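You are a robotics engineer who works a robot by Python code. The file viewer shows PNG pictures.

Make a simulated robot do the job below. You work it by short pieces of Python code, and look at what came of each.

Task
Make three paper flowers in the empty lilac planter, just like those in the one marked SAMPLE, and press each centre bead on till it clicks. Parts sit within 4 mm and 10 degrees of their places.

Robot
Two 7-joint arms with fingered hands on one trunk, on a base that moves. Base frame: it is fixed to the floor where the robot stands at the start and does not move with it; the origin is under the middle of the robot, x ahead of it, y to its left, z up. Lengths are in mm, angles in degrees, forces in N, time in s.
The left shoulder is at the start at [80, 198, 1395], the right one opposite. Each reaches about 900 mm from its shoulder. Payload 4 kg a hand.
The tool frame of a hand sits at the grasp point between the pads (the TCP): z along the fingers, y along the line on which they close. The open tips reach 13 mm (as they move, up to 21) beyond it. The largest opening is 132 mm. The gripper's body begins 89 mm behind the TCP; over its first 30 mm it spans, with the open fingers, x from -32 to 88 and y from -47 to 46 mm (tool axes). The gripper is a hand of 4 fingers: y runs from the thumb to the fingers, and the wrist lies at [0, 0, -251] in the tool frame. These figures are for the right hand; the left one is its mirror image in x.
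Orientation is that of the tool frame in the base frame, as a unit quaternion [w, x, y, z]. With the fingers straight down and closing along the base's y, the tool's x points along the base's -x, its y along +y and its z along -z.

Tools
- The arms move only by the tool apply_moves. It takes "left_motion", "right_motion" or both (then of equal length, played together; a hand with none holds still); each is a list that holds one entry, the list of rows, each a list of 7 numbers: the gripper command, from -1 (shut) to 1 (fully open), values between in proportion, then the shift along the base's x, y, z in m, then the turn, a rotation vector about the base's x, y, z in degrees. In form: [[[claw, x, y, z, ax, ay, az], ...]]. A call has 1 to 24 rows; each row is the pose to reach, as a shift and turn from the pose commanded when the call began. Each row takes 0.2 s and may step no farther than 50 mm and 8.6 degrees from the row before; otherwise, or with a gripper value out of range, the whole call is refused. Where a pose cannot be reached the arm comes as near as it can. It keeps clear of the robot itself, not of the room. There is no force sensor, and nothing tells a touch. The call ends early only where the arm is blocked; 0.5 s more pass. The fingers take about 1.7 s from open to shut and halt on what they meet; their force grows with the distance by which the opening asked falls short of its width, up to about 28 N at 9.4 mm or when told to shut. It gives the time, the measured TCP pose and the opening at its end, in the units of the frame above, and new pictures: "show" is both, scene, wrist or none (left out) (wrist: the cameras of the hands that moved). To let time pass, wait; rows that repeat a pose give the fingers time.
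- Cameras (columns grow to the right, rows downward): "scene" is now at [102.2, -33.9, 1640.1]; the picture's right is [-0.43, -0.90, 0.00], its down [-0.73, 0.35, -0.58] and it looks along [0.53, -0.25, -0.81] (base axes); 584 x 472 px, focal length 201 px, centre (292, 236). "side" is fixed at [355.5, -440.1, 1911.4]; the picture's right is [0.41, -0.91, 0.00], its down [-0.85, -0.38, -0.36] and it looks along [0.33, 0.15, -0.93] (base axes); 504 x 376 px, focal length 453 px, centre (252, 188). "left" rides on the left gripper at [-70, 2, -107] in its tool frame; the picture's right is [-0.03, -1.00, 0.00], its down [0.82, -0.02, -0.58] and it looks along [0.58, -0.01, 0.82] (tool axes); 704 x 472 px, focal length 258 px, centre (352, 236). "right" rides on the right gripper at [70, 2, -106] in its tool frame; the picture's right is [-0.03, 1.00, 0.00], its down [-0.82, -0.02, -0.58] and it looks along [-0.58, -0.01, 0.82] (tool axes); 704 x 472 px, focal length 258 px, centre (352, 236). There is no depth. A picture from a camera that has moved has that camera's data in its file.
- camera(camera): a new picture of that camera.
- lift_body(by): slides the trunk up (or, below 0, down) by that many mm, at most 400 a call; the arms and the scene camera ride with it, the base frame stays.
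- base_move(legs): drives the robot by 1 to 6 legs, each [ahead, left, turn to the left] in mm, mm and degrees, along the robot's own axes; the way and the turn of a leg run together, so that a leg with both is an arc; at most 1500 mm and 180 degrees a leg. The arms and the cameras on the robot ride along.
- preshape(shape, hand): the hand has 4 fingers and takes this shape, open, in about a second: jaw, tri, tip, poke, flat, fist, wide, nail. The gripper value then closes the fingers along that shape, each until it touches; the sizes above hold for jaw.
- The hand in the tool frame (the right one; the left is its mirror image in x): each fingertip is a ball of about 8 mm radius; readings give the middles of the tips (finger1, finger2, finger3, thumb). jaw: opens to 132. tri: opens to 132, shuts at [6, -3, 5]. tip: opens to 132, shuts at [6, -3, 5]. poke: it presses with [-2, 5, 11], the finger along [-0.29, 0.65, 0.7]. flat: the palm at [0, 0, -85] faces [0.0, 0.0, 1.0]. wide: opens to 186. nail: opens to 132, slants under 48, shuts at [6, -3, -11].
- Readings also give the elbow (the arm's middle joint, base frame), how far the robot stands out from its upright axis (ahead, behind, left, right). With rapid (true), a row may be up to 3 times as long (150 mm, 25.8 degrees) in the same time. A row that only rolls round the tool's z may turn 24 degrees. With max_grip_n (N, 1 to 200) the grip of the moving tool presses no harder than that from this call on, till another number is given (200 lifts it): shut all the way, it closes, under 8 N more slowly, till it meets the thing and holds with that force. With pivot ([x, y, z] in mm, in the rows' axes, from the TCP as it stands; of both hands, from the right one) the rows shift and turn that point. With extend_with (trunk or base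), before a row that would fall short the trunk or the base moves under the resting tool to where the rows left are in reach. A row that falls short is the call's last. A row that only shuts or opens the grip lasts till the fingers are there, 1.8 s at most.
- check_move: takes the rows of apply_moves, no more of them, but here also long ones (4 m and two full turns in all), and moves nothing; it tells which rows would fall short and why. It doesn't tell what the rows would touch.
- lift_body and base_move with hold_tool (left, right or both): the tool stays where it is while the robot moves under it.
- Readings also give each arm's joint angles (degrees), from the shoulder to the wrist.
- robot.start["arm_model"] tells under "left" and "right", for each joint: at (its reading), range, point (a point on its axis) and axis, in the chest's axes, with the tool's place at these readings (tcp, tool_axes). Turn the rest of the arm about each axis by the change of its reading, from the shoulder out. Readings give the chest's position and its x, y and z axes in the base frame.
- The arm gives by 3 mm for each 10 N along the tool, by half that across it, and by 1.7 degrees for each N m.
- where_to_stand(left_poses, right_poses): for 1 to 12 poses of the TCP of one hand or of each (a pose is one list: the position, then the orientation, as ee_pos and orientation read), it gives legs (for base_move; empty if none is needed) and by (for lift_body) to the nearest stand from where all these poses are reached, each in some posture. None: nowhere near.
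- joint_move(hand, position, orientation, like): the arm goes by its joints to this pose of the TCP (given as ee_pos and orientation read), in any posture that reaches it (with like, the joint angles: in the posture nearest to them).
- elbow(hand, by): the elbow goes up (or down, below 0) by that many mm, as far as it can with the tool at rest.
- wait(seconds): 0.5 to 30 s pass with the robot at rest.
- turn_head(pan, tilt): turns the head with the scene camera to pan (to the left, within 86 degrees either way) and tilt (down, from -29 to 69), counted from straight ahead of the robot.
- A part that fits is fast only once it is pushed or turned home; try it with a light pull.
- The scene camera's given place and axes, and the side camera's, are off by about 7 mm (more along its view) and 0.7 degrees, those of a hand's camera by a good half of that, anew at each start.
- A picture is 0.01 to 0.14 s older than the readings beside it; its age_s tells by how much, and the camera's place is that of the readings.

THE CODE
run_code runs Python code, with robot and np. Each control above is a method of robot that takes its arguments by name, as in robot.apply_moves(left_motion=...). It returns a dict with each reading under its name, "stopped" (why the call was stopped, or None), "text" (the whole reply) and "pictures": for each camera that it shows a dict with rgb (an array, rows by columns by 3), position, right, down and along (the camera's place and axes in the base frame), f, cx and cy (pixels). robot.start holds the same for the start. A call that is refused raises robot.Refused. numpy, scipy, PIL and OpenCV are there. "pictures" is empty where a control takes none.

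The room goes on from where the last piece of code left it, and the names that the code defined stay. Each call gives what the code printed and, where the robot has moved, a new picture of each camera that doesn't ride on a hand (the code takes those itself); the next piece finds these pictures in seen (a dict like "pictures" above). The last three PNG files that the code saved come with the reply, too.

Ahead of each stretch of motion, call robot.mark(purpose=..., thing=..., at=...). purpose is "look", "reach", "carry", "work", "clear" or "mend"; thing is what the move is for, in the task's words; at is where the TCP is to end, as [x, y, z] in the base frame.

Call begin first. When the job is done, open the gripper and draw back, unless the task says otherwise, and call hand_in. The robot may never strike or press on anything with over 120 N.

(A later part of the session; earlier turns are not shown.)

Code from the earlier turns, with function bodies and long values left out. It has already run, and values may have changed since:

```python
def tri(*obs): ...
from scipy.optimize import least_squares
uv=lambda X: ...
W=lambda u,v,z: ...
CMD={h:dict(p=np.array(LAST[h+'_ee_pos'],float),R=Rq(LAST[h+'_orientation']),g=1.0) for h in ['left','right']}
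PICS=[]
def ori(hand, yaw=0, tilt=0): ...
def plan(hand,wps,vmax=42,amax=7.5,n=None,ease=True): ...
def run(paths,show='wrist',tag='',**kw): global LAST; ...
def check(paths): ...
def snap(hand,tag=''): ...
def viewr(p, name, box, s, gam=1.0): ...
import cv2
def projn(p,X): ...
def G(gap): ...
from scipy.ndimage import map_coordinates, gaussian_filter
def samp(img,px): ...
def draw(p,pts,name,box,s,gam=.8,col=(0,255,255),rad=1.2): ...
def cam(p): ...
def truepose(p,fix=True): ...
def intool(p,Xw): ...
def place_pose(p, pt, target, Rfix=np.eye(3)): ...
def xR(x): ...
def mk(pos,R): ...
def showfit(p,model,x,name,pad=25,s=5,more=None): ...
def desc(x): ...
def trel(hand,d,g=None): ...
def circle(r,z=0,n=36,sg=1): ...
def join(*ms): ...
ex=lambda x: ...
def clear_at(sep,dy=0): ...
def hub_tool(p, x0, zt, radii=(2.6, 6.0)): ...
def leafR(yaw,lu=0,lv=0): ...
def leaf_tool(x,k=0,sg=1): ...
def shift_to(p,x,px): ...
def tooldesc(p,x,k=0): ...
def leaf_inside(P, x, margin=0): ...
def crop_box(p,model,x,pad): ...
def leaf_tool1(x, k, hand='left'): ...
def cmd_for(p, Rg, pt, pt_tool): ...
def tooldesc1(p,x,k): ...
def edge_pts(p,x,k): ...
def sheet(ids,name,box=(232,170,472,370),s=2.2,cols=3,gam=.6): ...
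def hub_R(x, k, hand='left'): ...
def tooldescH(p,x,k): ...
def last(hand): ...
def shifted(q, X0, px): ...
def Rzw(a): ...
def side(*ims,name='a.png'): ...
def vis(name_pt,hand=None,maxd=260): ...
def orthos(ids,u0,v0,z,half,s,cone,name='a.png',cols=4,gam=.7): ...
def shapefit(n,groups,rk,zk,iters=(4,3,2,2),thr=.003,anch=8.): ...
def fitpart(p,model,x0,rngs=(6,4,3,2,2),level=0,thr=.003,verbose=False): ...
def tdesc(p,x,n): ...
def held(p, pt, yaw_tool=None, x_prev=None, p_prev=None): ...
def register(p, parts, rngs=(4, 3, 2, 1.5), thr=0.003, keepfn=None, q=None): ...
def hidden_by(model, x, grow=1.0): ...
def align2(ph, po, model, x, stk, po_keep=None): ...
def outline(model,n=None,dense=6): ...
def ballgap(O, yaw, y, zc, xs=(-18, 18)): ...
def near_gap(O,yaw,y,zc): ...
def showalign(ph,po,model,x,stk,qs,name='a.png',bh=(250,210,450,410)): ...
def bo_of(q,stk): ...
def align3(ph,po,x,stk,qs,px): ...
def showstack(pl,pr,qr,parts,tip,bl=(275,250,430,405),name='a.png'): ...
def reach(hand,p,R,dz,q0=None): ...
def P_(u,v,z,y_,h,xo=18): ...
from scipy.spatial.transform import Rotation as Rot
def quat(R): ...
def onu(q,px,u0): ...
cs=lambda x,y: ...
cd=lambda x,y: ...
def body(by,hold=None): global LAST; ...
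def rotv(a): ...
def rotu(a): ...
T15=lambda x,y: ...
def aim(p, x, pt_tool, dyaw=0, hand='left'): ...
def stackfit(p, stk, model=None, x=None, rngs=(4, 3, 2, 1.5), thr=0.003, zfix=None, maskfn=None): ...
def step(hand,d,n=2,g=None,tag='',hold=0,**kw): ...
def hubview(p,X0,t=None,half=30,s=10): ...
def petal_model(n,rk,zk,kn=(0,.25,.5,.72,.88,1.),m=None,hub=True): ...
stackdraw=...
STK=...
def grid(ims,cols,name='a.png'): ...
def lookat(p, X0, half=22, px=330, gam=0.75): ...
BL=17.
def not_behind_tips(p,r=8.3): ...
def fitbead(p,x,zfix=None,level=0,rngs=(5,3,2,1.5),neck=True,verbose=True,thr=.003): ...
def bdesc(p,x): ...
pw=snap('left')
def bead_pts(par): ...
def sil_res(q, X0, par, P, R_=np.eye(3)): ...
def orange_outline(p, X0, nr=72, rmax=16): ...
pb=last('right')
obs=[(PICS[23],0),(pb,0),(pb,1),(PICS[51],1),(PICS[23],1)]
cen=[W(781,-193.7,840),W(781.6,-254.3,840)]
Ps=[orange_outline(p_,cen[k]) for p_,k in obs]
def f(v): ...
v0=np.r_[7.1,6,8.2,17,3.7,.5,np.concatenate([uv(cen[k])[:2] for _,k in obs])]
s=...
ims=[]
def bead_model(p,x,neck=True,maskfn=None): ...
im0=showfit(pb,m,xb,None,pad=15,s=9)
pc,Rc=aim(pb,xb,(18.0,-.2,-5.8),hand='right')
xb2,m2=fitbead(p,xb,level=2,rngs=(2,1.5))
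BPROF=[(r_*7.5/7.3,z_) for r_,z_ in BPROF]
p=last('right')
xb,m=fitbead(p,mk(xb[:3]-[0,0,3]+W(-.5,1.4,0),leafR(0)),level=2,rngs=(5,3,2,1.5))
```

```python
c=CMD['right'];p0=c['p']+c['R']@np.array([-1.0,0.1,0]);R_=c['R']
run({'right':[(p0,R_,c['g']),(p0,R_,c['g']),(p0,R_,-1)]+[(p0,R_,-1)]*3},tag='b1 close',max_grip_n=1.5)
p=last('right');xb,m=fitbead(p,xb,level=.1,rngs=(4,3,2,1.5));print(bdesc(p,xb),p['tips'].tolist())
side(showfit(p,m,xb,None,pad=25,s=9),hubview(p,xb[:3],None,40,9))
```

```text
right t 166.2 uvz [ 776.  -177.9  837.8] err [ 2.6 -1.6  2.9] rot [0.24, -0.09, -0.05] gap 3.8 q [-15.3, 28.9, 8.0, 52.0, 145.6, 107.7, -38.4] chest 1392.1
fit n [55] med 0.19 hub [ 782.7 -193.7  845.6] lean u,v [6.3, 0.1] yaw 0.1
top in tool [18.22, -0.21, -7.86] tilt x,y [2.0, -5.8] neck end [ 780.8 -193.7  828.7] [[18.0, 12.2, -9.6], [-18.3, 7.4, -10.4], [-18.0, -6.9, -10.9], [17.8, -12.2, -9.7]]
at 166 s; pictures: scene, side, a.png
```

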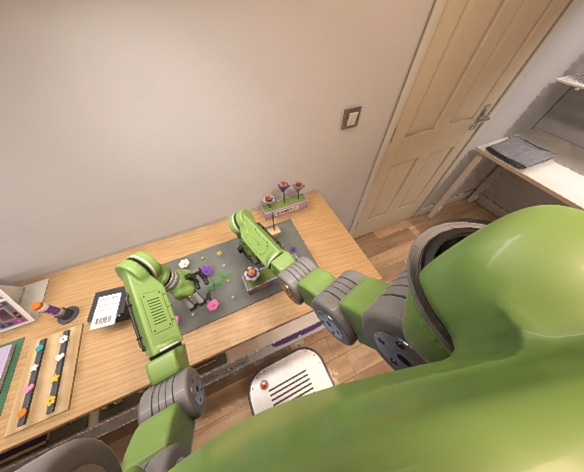

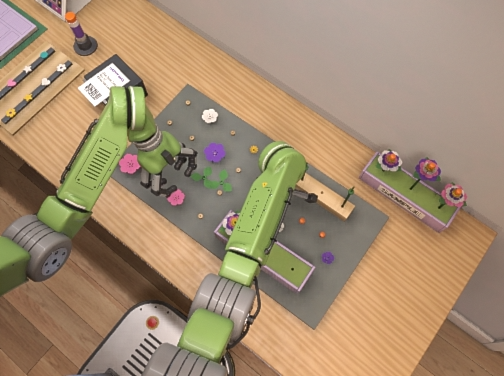

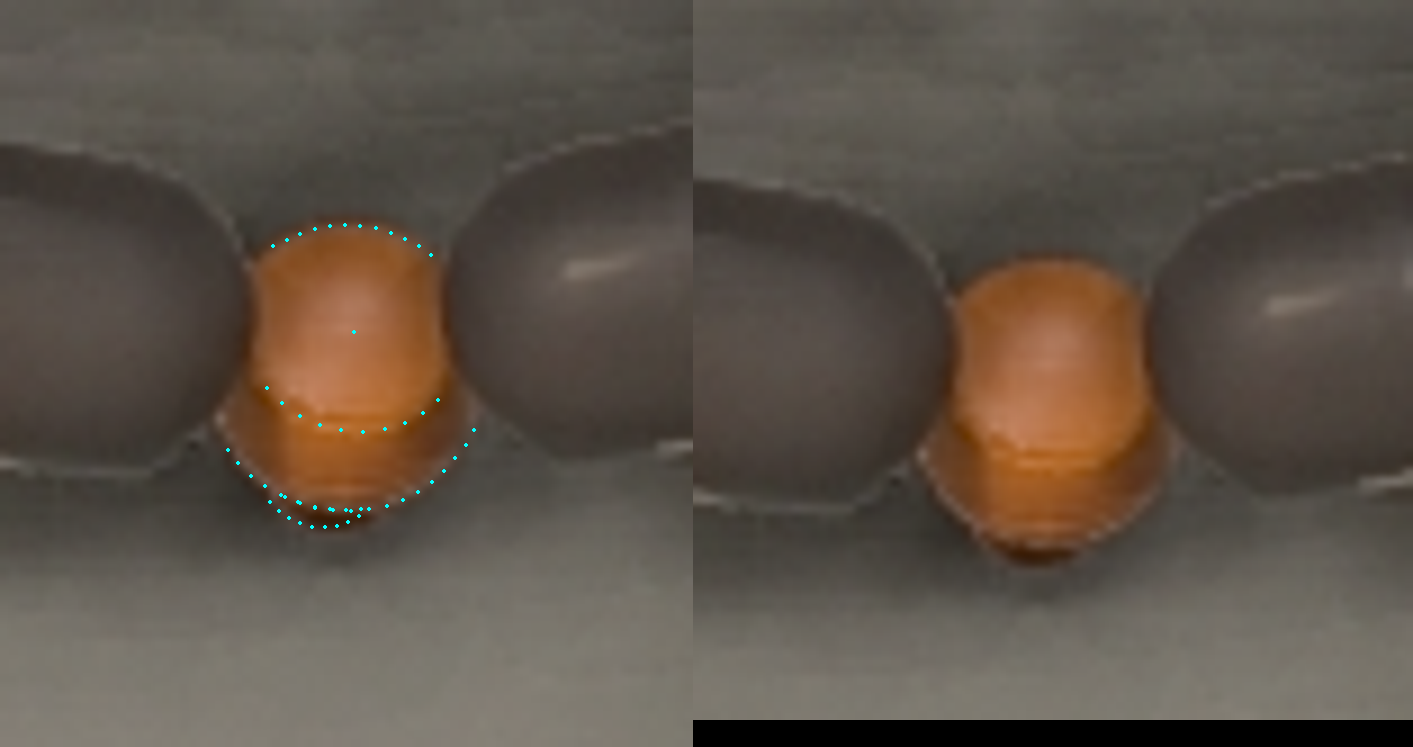

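```python
robot.mark(purpose='carry',thing='orange centre bead',at=[float(a) for a in W(649,-129,975)])
pa=p;xa=xb
step('right',W(0,0,5),n=2,tag='b1 lift',hold=2)
p=last('right');xb,m=fitbead(p,held(p,None,x_prev=xa,p_prev=pa),level=.1,rngs=(4,3,2,1.5));print(bdesc(p,xb),p['tips'].tolist())
def toolview(p,pt=(18,0,-3),half=35,s=9):
    tp,Rt=truepose(p);return hubview(p,tp+Rt@np.array(pt,float),None,half,s)
side(toolview(pa),toolview(p),showfit(p,m,xb,None,pad=15,s=9))
```

```text
right t 167.1 uvz [ 774.  -176.7  842.8] err [ 0.5 -0.5  2.9] rot [0.24, -0.09, -0.05] gap 4.0 q [-15.4, 28.1, 8.8, 53.0, 144.9, 109.3, -39.1] chest 1392.1
fit n [48] med 0.18 hub [ 780.8 -194.3  852.5] lean u,v [4.4, -0.6] yaw -0.0
top in tool [18.69, 0.08, -8.61] tilt x,y [2.0, -3.9] neck end [ 779.5 -194.1  835.5] [[18.0, 12.2, -9.6], [-18.3, 7.4, -10.4], [-18.0, -6.9, -10.9], [17.8, -12.2, -9.7]]
at 167 s; pictures: scene, side, a.png
```

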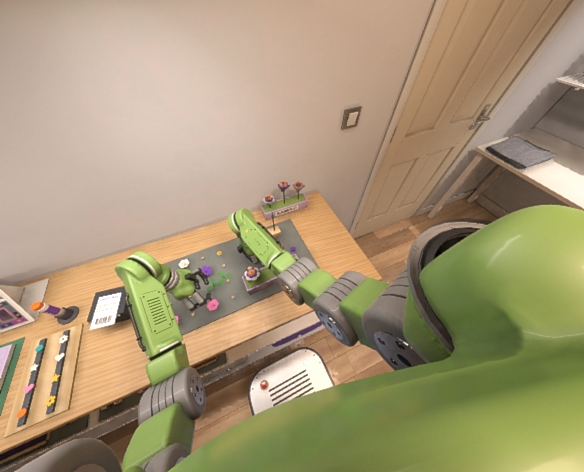

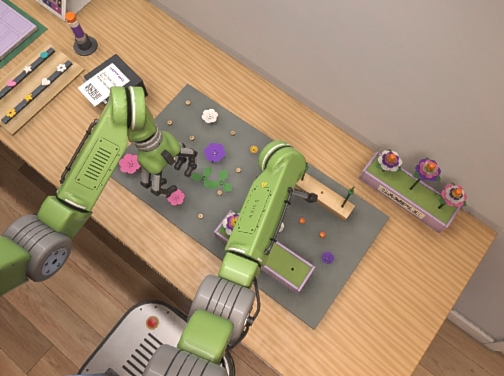

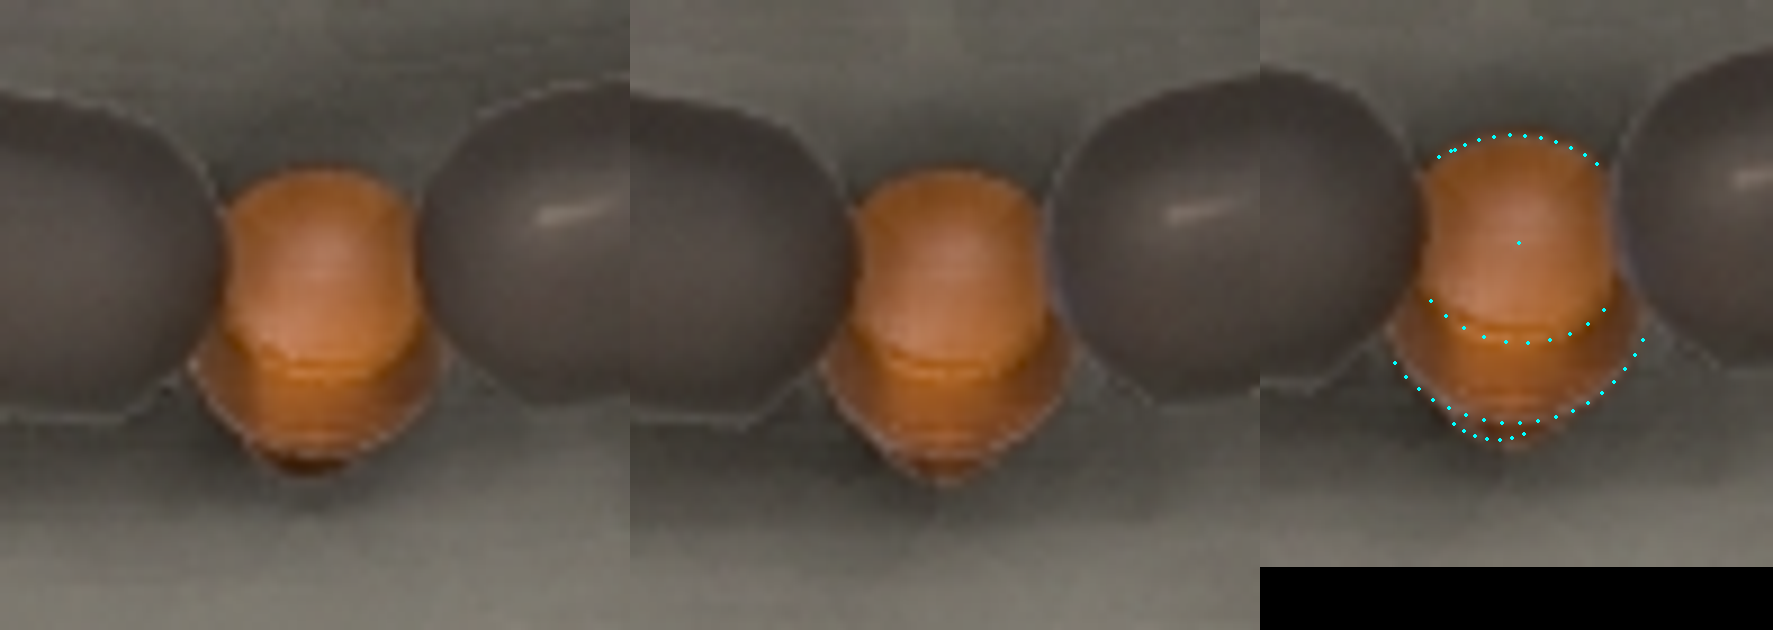

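```python
pa=p;xa=xb
tp,Rt=truepose(p);neck=tp+Rt@np.array([18.1,0,10.])
pc,Rc=place_pose(p,neck,W(654.8,-145.5,958))
pr_=plan('right',[(W(766,-173,925),Rc),(W(722,-157,968),Rc),(pc,Rc)],vmax=32)
r=check({'right':pr_})
if 'every row is in reach' in r['text']:
    run({'right':pr_},tag='b1 over')
    ph=last('right');pw=snap('left')
    xb,m=fitbead(ph,held(ph,None,x_prev=xa,p_prev=pa),level=.1,rngs=(3,2,1.5));print(bdesc(ph,xb))
    t=stackfit(ph,STK,(bead_model(ph,xb)[0],None),xb,rngs=(7,5,3,2,1.5))
    side(toolview(ph),stackdraw(ph,STK,t,None,70,4.5),lookat(pw,t+[0,0,2],22,630))
```

```text
9 rows: every row is in reach
right fingertips at the last pose, as now bent (base frame): [[594.0, -291.0, 977.0], [595.0, -254.0, 978.0], [608.0, -253.0, 978.0], [618.0, -288.0, 977.0]]
right t 169.4 uvz [ 649.5 -129.7  965.4] err [ 1.9 -1.7  1.3] rot [0.17, -0.17, -0.05] gap 4.0 q [-26.5, -3.5, 42.8, 76.4, 113.7, 155.2, -59.1] chest 1393.1
fit n [61] med 0.21 hub [ 656.3 -145.7  972.5] lean u,v [7.5, 4.8] yaw 0.0
top in tool [18.0, -0.6, -6.64] tilt x,y [-2.0, -8.7] neck end [ 654.1 -147.2  955.7]
  stack right tip [655.83, -145.7, 950.15] inl 246 / 400 tip-hub [-0.46, 0.03, -22.39]
at 169 s; pictures: scene, side, a.png
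```

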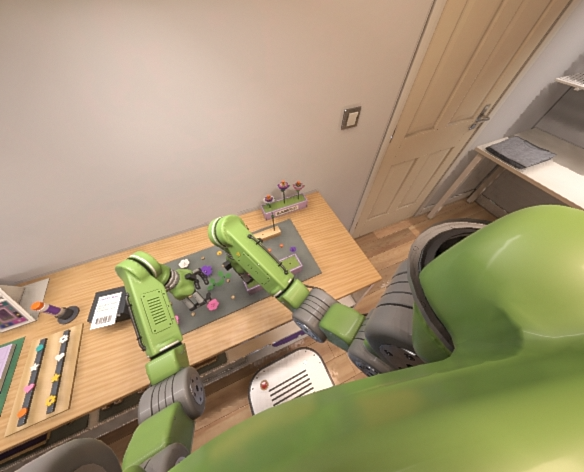

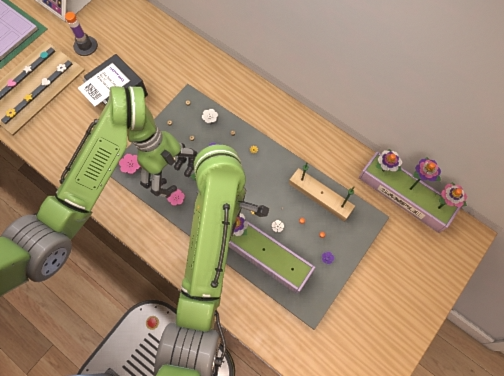

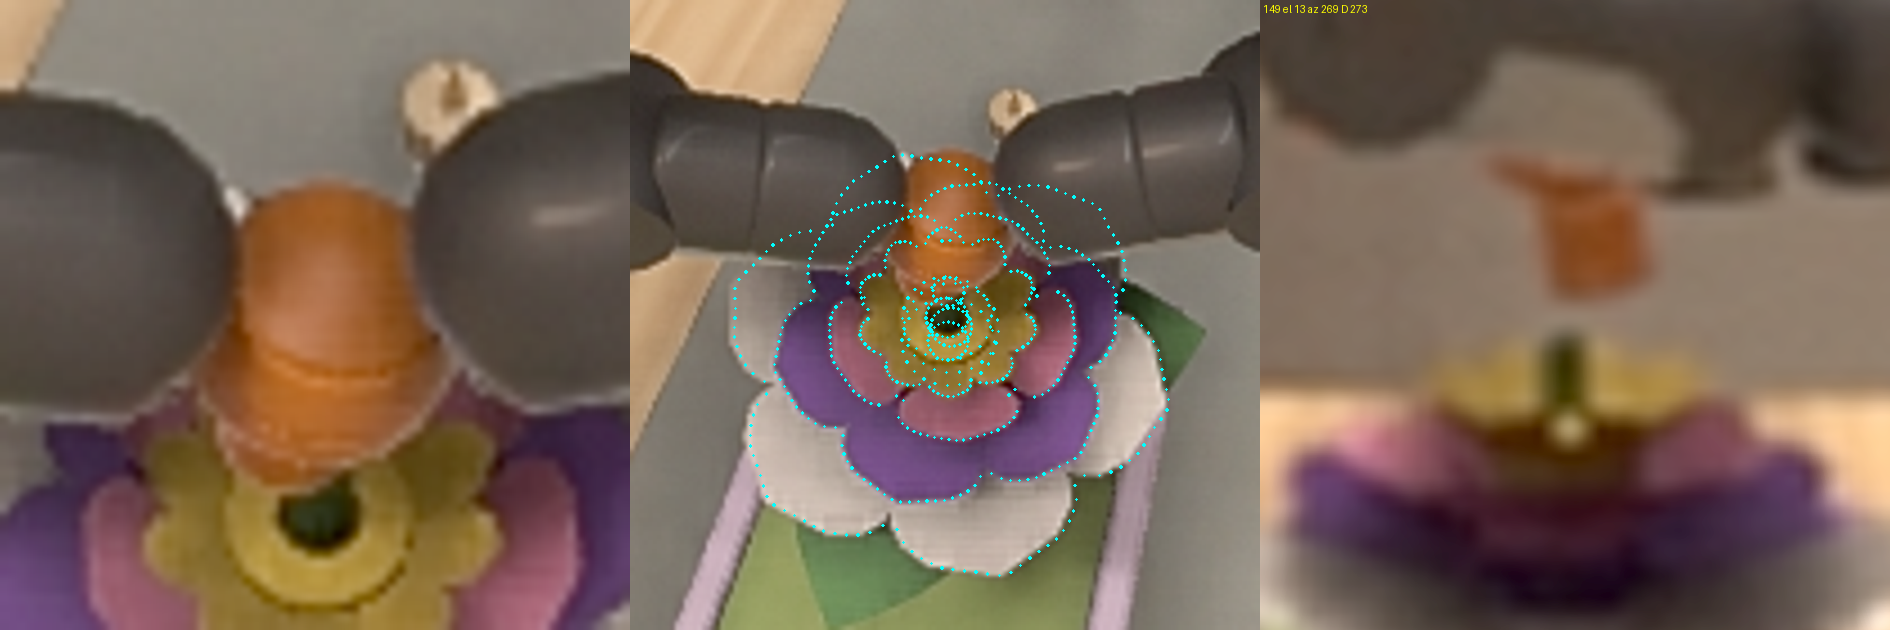

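```python
ph1=snap('right');pw1=snap('left')
xb1,m=fitbead(ph1,xb,level=0,rngs=(3,2,1.5));print(bdesc(ph1,xb1))
side(toolview(ph),toolview(ph1),lookat(pw1,t+[0,0,2],22,630))
side(showfit(ph1,m,xb1,None,pad=15,s=12),name='b.png')
```

```text
fit n [63] med 0.17 hub [ 656.4 -145.6  972.4] lean u,v [8.4, 5.9] yaw -0.1
top in tool [17.87, -0.73, -6.5] tilt x,y [-2.7, -10.0] neck end [ 653.9 -147.3  955.7]
at 169 s; pictures: a.png, b.png
```

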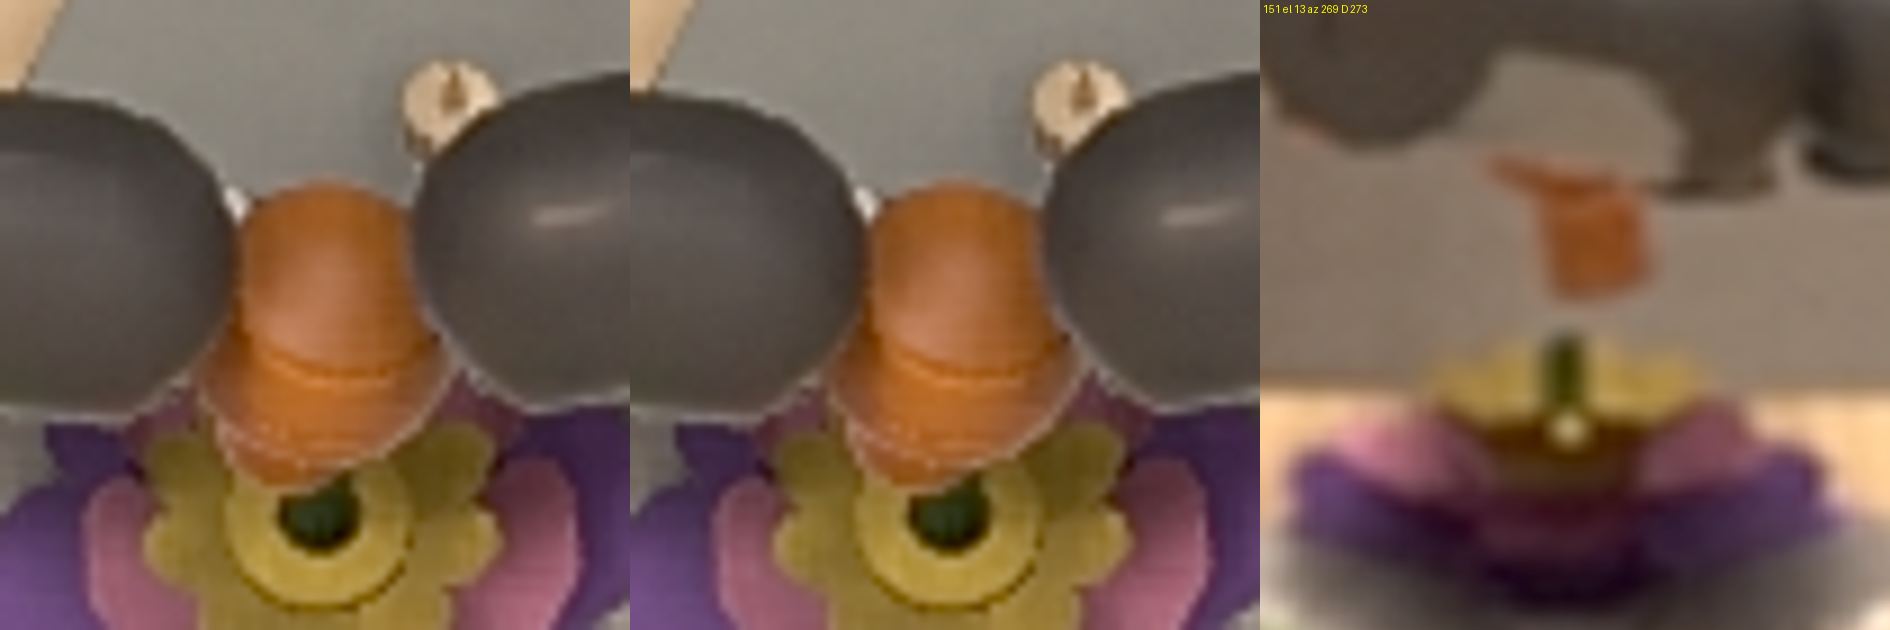

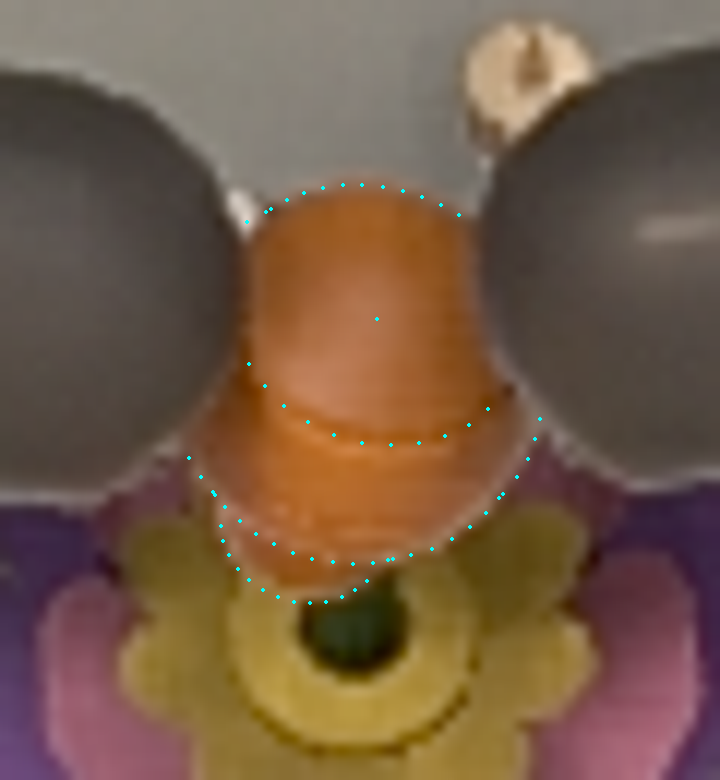

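```python
def lookpx(p,X0,half,px,x,y):
    q=cam(p);d=X0-q['position'];d/=np.linalg.norm(d);e1=np.cross(d,[0,0,1.]);e1/=np.linalg.norm(e1);e2=np.cross(d,e1)
    return projn(q,X0+(x/px*2-1)*half*e1+(y/px*2-1)*half*e2)
X0=t+[0,0,2]
qo=shifted(cam(pw1),t,lookpx(pw1,X0,22,630,1563-1260,332))
nk=xb1[:3]-BL*xR(xb1)[:,2]
nk2,res=tri((cam(ph1),*projn(cam(ph1),nk)),(qo,*lookpx(pw1,X0,22,630,1603-1260,286)))
print(uv(nk-t),uv(nk2-t),res,intool(ph1,nk2),intool(ph1,nk))
```

```text
[-2.  -1.6  5.5] [-2.6 -0.5  3.1] [0.2, 0.2] [17.4  2.4 12.6] [18.7  2.2 10.2]
at 169 s; pictures: none, as the robot has not moved
```

```python
nz=xR(xb1)[:,2];ax=np.cross(nz,[0,0,1.]);Rfix=Rot.from_rotvec(ax/np.linalg.norm(ax)*np.arccos(nz[2])*.92).as_matrix()
pc,Rc=place_pose(ph1,nk2,t+[0,0,2.2],Rfix)
pr_=plan('right',[(pc,Rc)],n=3,ease=False)
r=check({'right':pr_})
if 'every row is in reach' in r['text']:
    run({'right':pr_},tag='b1 upright')
    ph2=last('right');pw2=snap('left')
    xb2,m=fitbead(ph2,held(ph2,None,x_prev=xb1,p_prev=ph1),level=0,rngs=(3,2,1.5));print(bdesc(ph2,xb2))
    t2=stackfit(ph2,STK,(bead_model(ph2,xb2)[0],None),xb2,rngs=(7,5,3,2,1.5))
    side(toolview(ph2),showfit(ph2,m,xb2,None,pad=15,s=9,more=[t2]),lookat(pw2,X0,22,630))
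```

```text
3 rows: every row is in reach
right fingertips at the last pose, as now bent (base frame): [[593.0, -292.0, 974.0], [594.0, -256.0, 978.0], [607.0, -254.0, 980.0], [617.0, -289.0, 979.0]]
right t 170.3 uvz [ 649.2 -129.1  967.5] err [ 0.8 -0.3  3.4] rot [0.34, 0.24, 0.17] gap 4.0 q [-25.5, -6.6, 34.9, 91.6, 125.3, 143.4, -49.6] chest 1393.1
fit n [60] med 0.2 hub [ 655.5 -148.   973.5] lean u,v [2.2, 0.8] yaw 0.4
top in tool [17.65, -0.95, -5.86] tilt x,y [-2.6, -11.2] neck end [ 654.9 -148.3  956.5]
  stack right tip [655.91, -147.56, 952.19] inl 239 / 392 tip-hub [0.41, 0.46, -21.31]
at 170 s; pictures: scene, side, a.png
```

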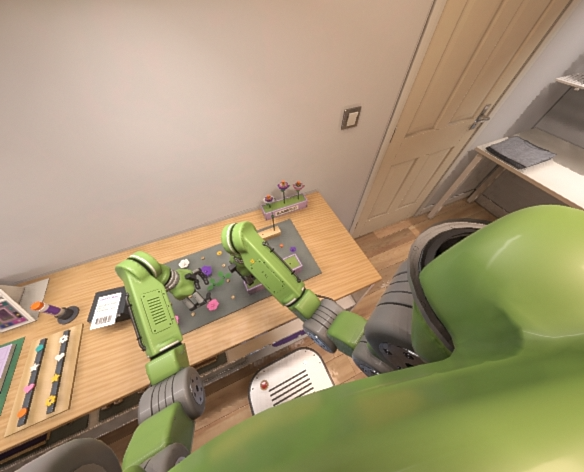

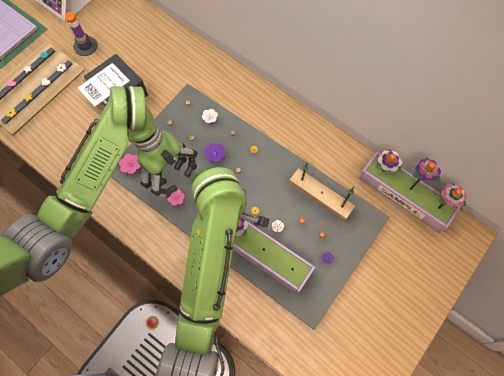

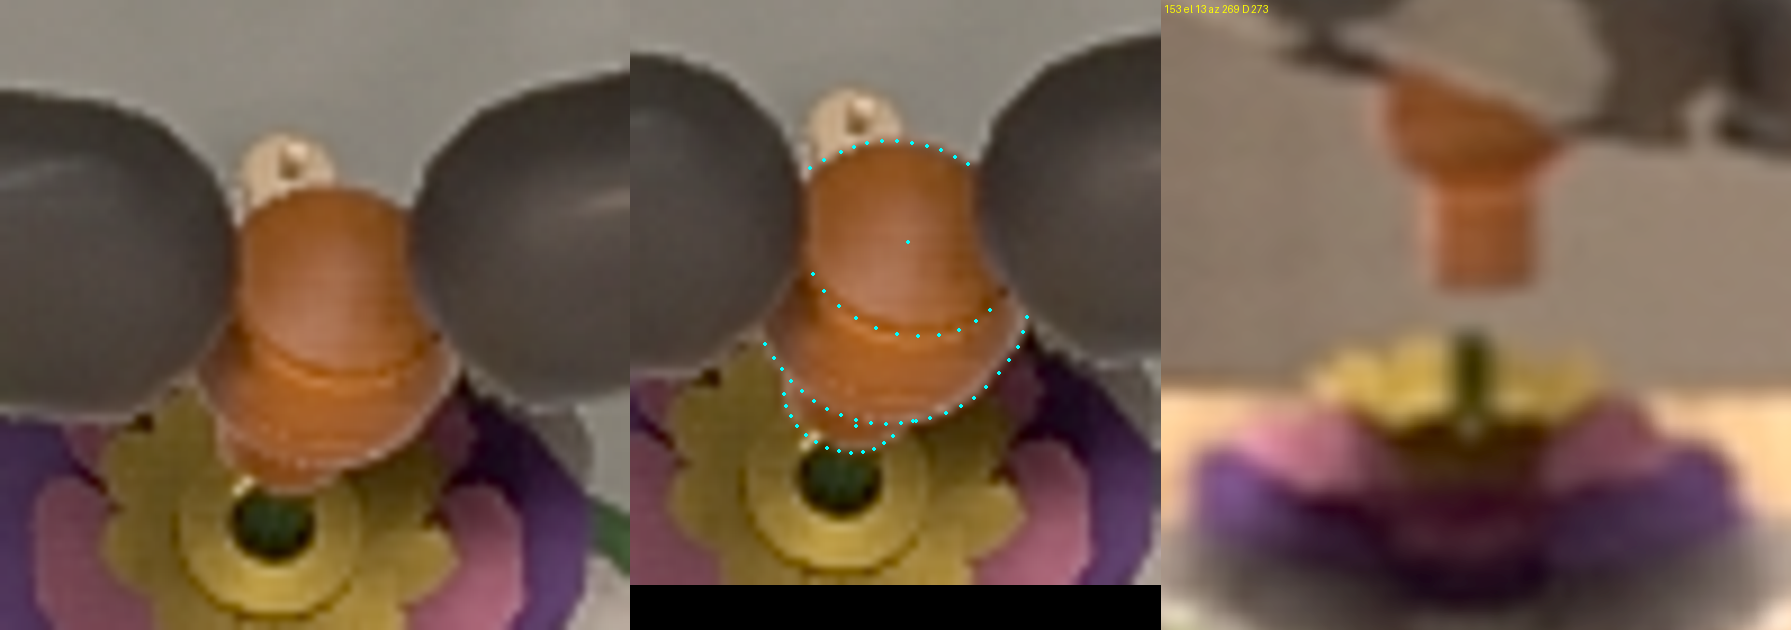

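```python
qo=shifted(cam(pw2),t2,lookpx(pw2,X0,22,630,1471-1161,332))
nk=xb2[:3]-BL*xR(xb2)[:,2]
nk2,res=tri((cam(ph2),*projn(cam(ph2),nk)),(qo,*lookpx(pw2,X0,22,630,1484-1161,282)))
print(uv(nk-t2),uv(nk2-t2),res)
c=CMD['right'];d=t2-nk2;d[2]=0
run({'right':[(c['p']+d+[0,0,-1.5],c['R'],c['g']),(c['p']+d+[0,0,-3.5],c['R'],c['g']),(c['p']+d+[0,0,-6.0],c['R'],c['g'])]},tag='b1 enter')
ph3=last('right');pw3=snap('left')
xb3,m=fitbead(ph3,held(ph3,None,x_prev=xb2,p_prev=ph2),level=0,rngs=(3,2,1.5));print(bdesc(ph3,xb3))
t3=stackfit(ph3,STK,(bead_model(ph3,xb3)[0],None),xb3,rngs=(7,5,3,2,1.5))
side(toolview(ph3),showfit(ph3,m,xb3,None,pad=15,s=9,more=[t3]),lookat(pw3,X0,22,630))
```

```text
[-1.1 -0.7  4.3] [-1.  -0.3  3.5] [0.1, 0.1]
right t 171.4 uvz [ 650.7 -129.2  961.9] err [ 1.2 -0.7  3.8] rot [0.34, 0.24, 0.17] gap 4.0 q [-25.4, -6.1, 33.8, 91.5, 126.4, 141.9, -48.6] chest 1393.1
fit n [65] med 0.24 hub [ 658.3 -146.   968.6] lean u,v [1.3, 5.7] yaw 0.4
top in tool [17.84, -0.88, -6.94] tilt x,y [-7.5, -12.1] neck end [ 657.9 -147.7  951.7]
  stack right tip [657.56, -145.21, 951.52] inl 200 / 396 tip-hub [-0.71, 0.76, -17.12]
at 171 s; pictures: scene, side, a.png
```

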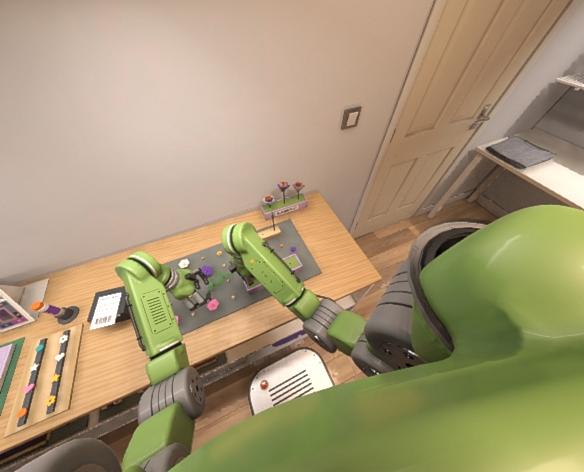

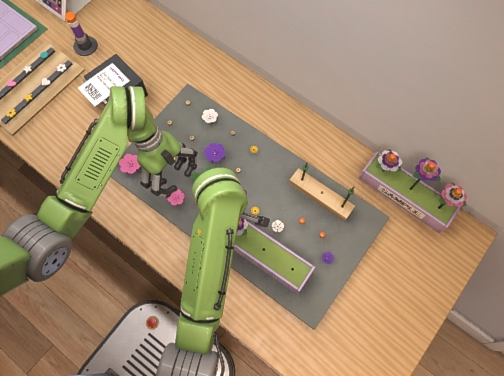

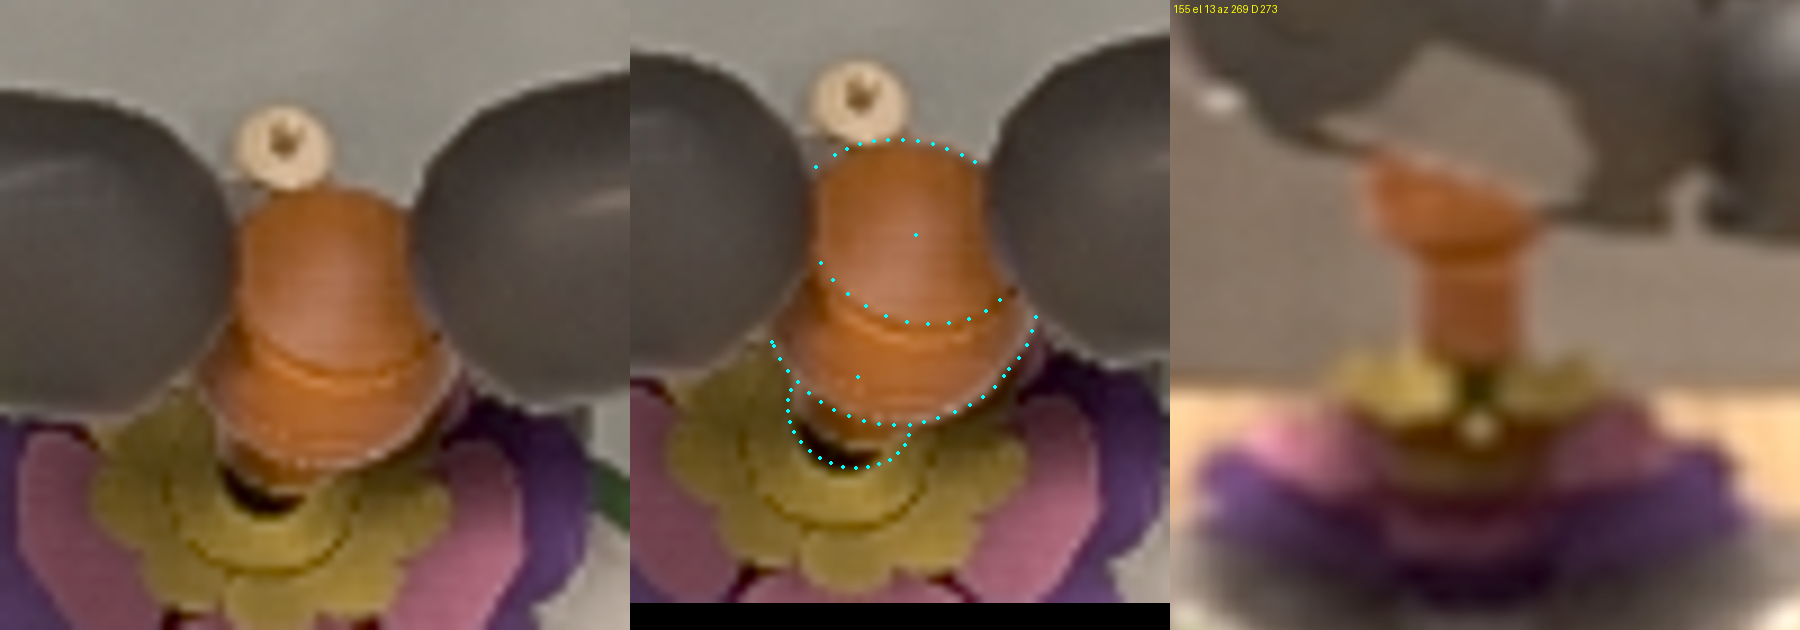

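```python
robot.mark(purpose='work',thing='orange centre bead: press onto the first stem',at=[float(a) for a in CMD['right']['p']-[0,0,5]])
step('right',W(0,0,-4.5),n=3,tag='b1 push')
ph4=last('right');pw4=snap('left')
print(ph4['tips'].tolist())
side(toolview(ph4),lookat(pw3,X0,22,630),lookat(pw4,X0,22,630))
```

```text
right t 172.2 uvz [ 649.3 -129.6  957.6] err [-0.1 -1.1  4. ] rot [0.18, 0.23, 0.16] gap 4.1 q [-25.5, -5.9, 32.9, 91.5, 127.2, 140.8, -47.7] chest 1393.2
[[18.0, 12.2, -9.6], [-18.3, 7.4, -10.4], [-18.0, -6.9, -10.9], [17.6, -12.3, -11.0]]
at 172 s; pictures: scene, side, a.png
```

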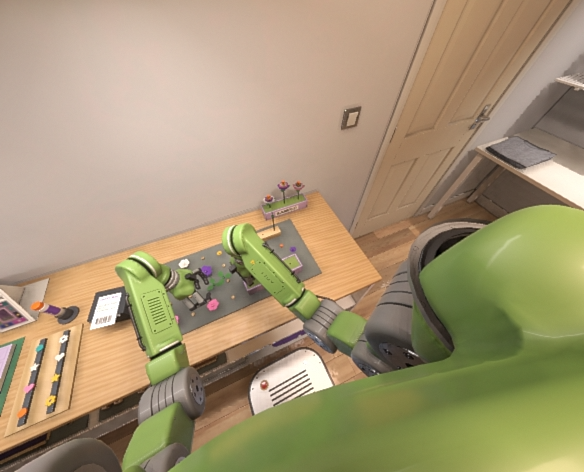

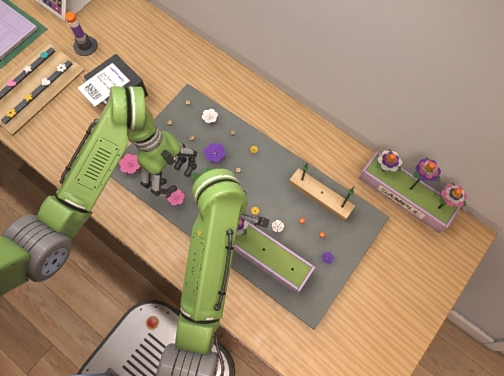

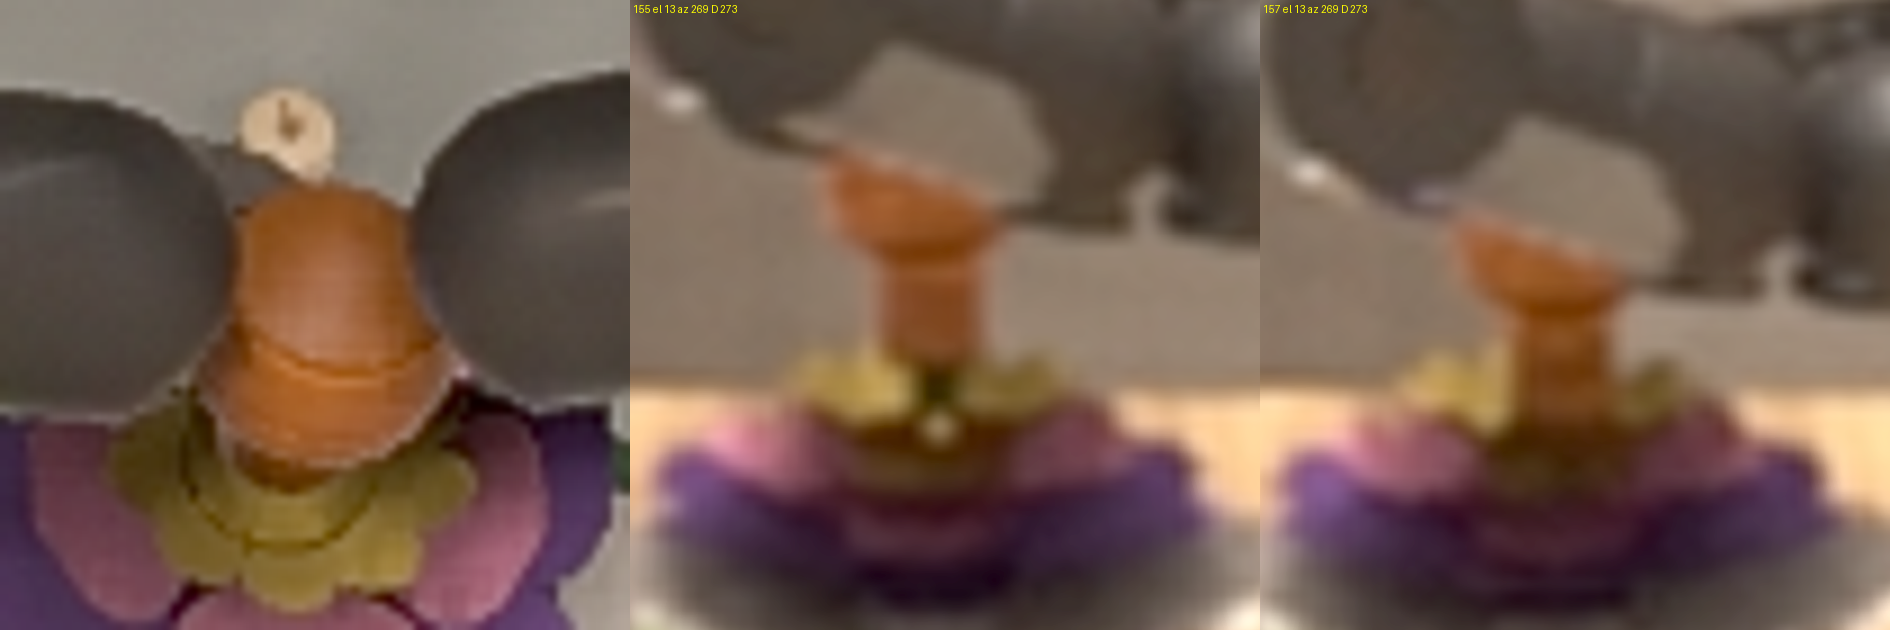

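```python
tp,Rt=truepose(ph4);top=tp+Rt@np.array([17.7,-.9,-6.3]);print(uv(top))
Rg=ori('right',110,0)
pc,Rc=cmd_for(ph4,Rg,top,(18,0,4.5))
c=CMD['right']
pr_=[(c['p'],c['R'],G(21))]+plan('right',[(pc,Rc,G(21))],n=3,ease=False)
run({'right':pr_},tag='b1 let go',max_grip_n=200)
ph5=last('right');pw5=snap('left')
xb5,m=fitbead(ph5,mk(top,leafR(0)),level=1,neck=False,rngs=(5,3,2,1.5));print(bdesc(ph5,xb5))
t5=stackfit(ph5,STK,(bead_model(ph5,xb5)[0],None),xb5,rngs=(7,5,3,2,1.5))
side(showfit(ph5,m,xb5,None,pad=25,s=7),lookat(pw4,X0,22,630),lookat(pw5,X0,22,630))
```

```text
[ 657.3 -146.3  964. ]
right t 174.6 uvz [ 651.3 -129.4  965.8] err [ 2.  -0.9  2.1] rot [0.18, 0.0, 0.09] gap 19.7 q [-26.4, -3.2, 42.8, 76.4, 113.3, 155.9, -59.8] chest 1393.1
fit n [72] med 0.22 hub [ 656.9 -145.5  963.6] lean u,v [-1.2, 5.9] yaw 0.0
top in tool [17.23, 0.85, 3.81] tilt x,y [-6.1, -1.0] neck end [ 657.2 -147.3  946.7]
  stack right tip [656.67, -145.23, 950.81] inl 279 / 414 tip-hub [-0.2, 0.28, -12.76]
at 175 s; pictures: scene, side, a.png
```

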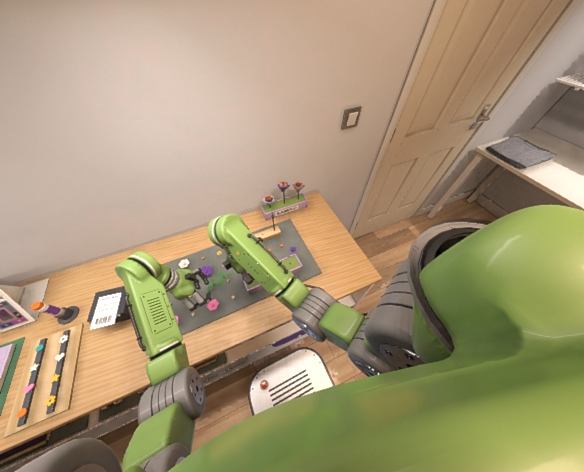

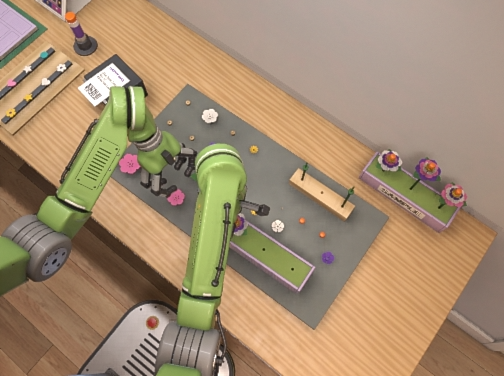

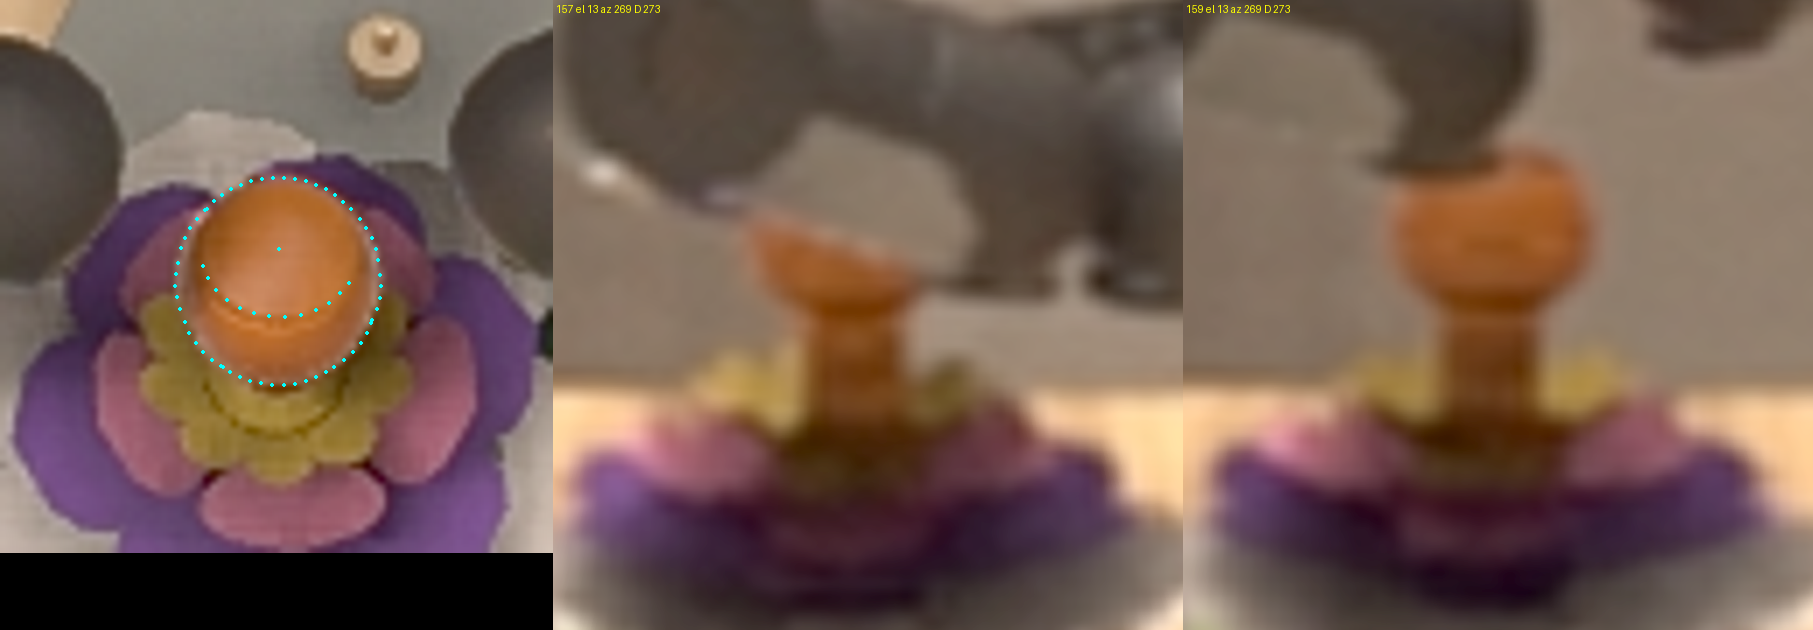

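```python
c=CMD['right'];p0=c['p']+c['R']@np.array([-.6,1.0,0]);R_=c['R']
robot.mark(purpose='work',thing='orange centre bead: press till it clicks',at=[float(a) for a in p0-[0,0,12]])
run({'right':[(p0,R_,G(14)),(p0,R_,G(7)),(p0-[0,0,1],R_,-1),(p0-[0,0,3.5],R_,-1),(p0-[0,0,6],R_,-1),(p0-[0,0,8],R_,-1),(p0-[0,0,10],R_,-1),(p0-[0,0,12],R_,-1)]},tag='b1 press')
ph6=last('right');pw6=snap('left');print(ph6['tips'].tolist())
side(toolview(ph6),lookat(pw5,X0,22,630),lookat(pw6,X0,22,630))
```

```text
right t 177.1 uvz [ 649.4 -128.3  959.1] err [ 1.2 -0.   7.4] rot [0.02, -0.17, 0.01] gap 0.0 q [-26.5, -2.8, 40.2, 77.2, 116.7, 151.7, -56.1] chest 1396.8
[[18.2, 4.9, -11.9], [-17.6, 5.0, -11.9], [-17.5, -3.8, -12.5], [18.4, -4.8, -11.5]]
at 177 s; pictures: scene, side, a.png
```

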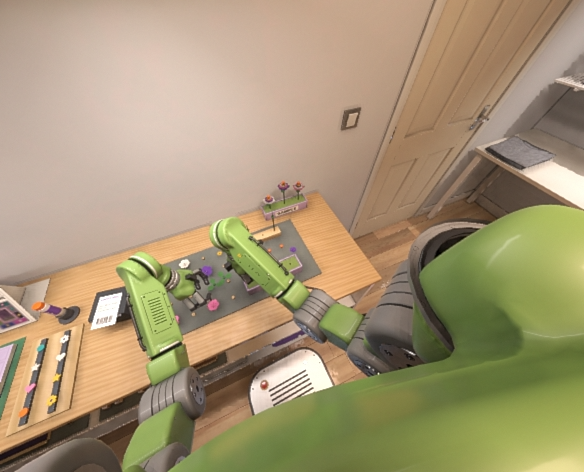

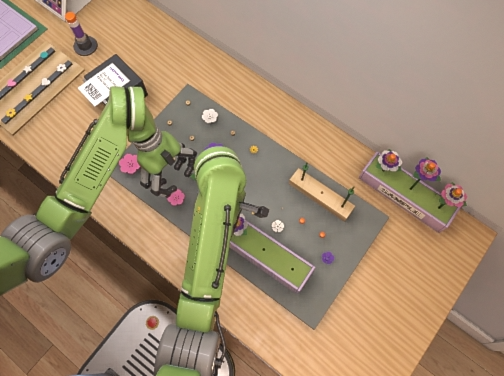

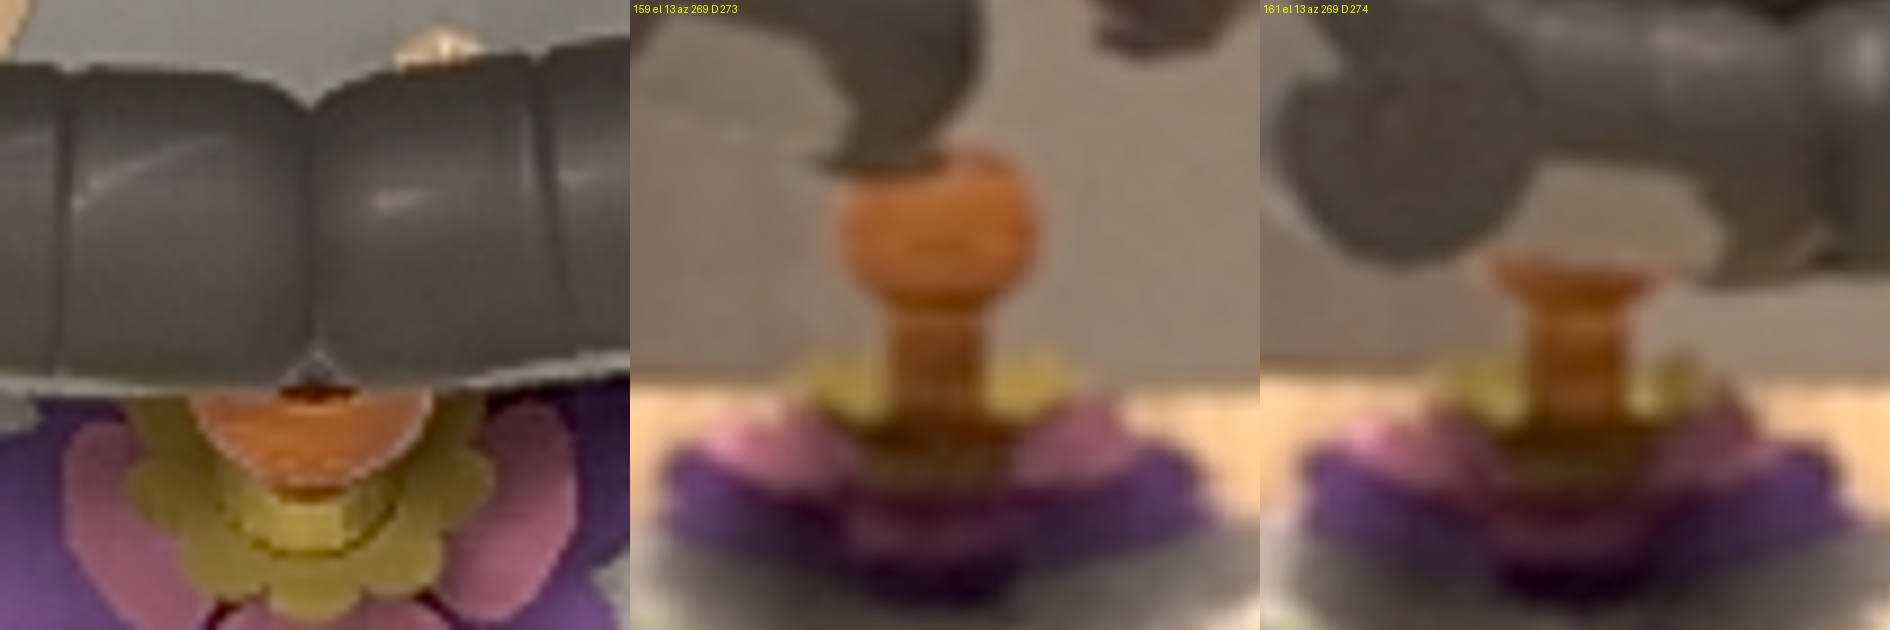

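```python
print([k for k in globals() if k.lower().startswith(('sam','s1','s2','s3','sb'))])
for i in (0,1,2,3,4): print(i,PICS[i]['hand'],PICS[i]['tag'],uv(cam(PICS[i])['position']))
side(viewr(PICS[2],None,(0,0,704,472),1.4,.8),viewr(PICS[3],None,(0,0,704,472),1.4,.8))
```

```text
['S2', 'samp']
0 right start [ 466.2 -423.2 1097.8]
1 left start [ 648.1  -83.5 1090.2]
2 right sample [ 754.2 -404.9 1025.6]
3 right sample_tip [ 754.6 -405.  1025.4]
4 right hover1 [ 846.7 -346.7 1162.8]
at 177 s; pictures: a.png
```

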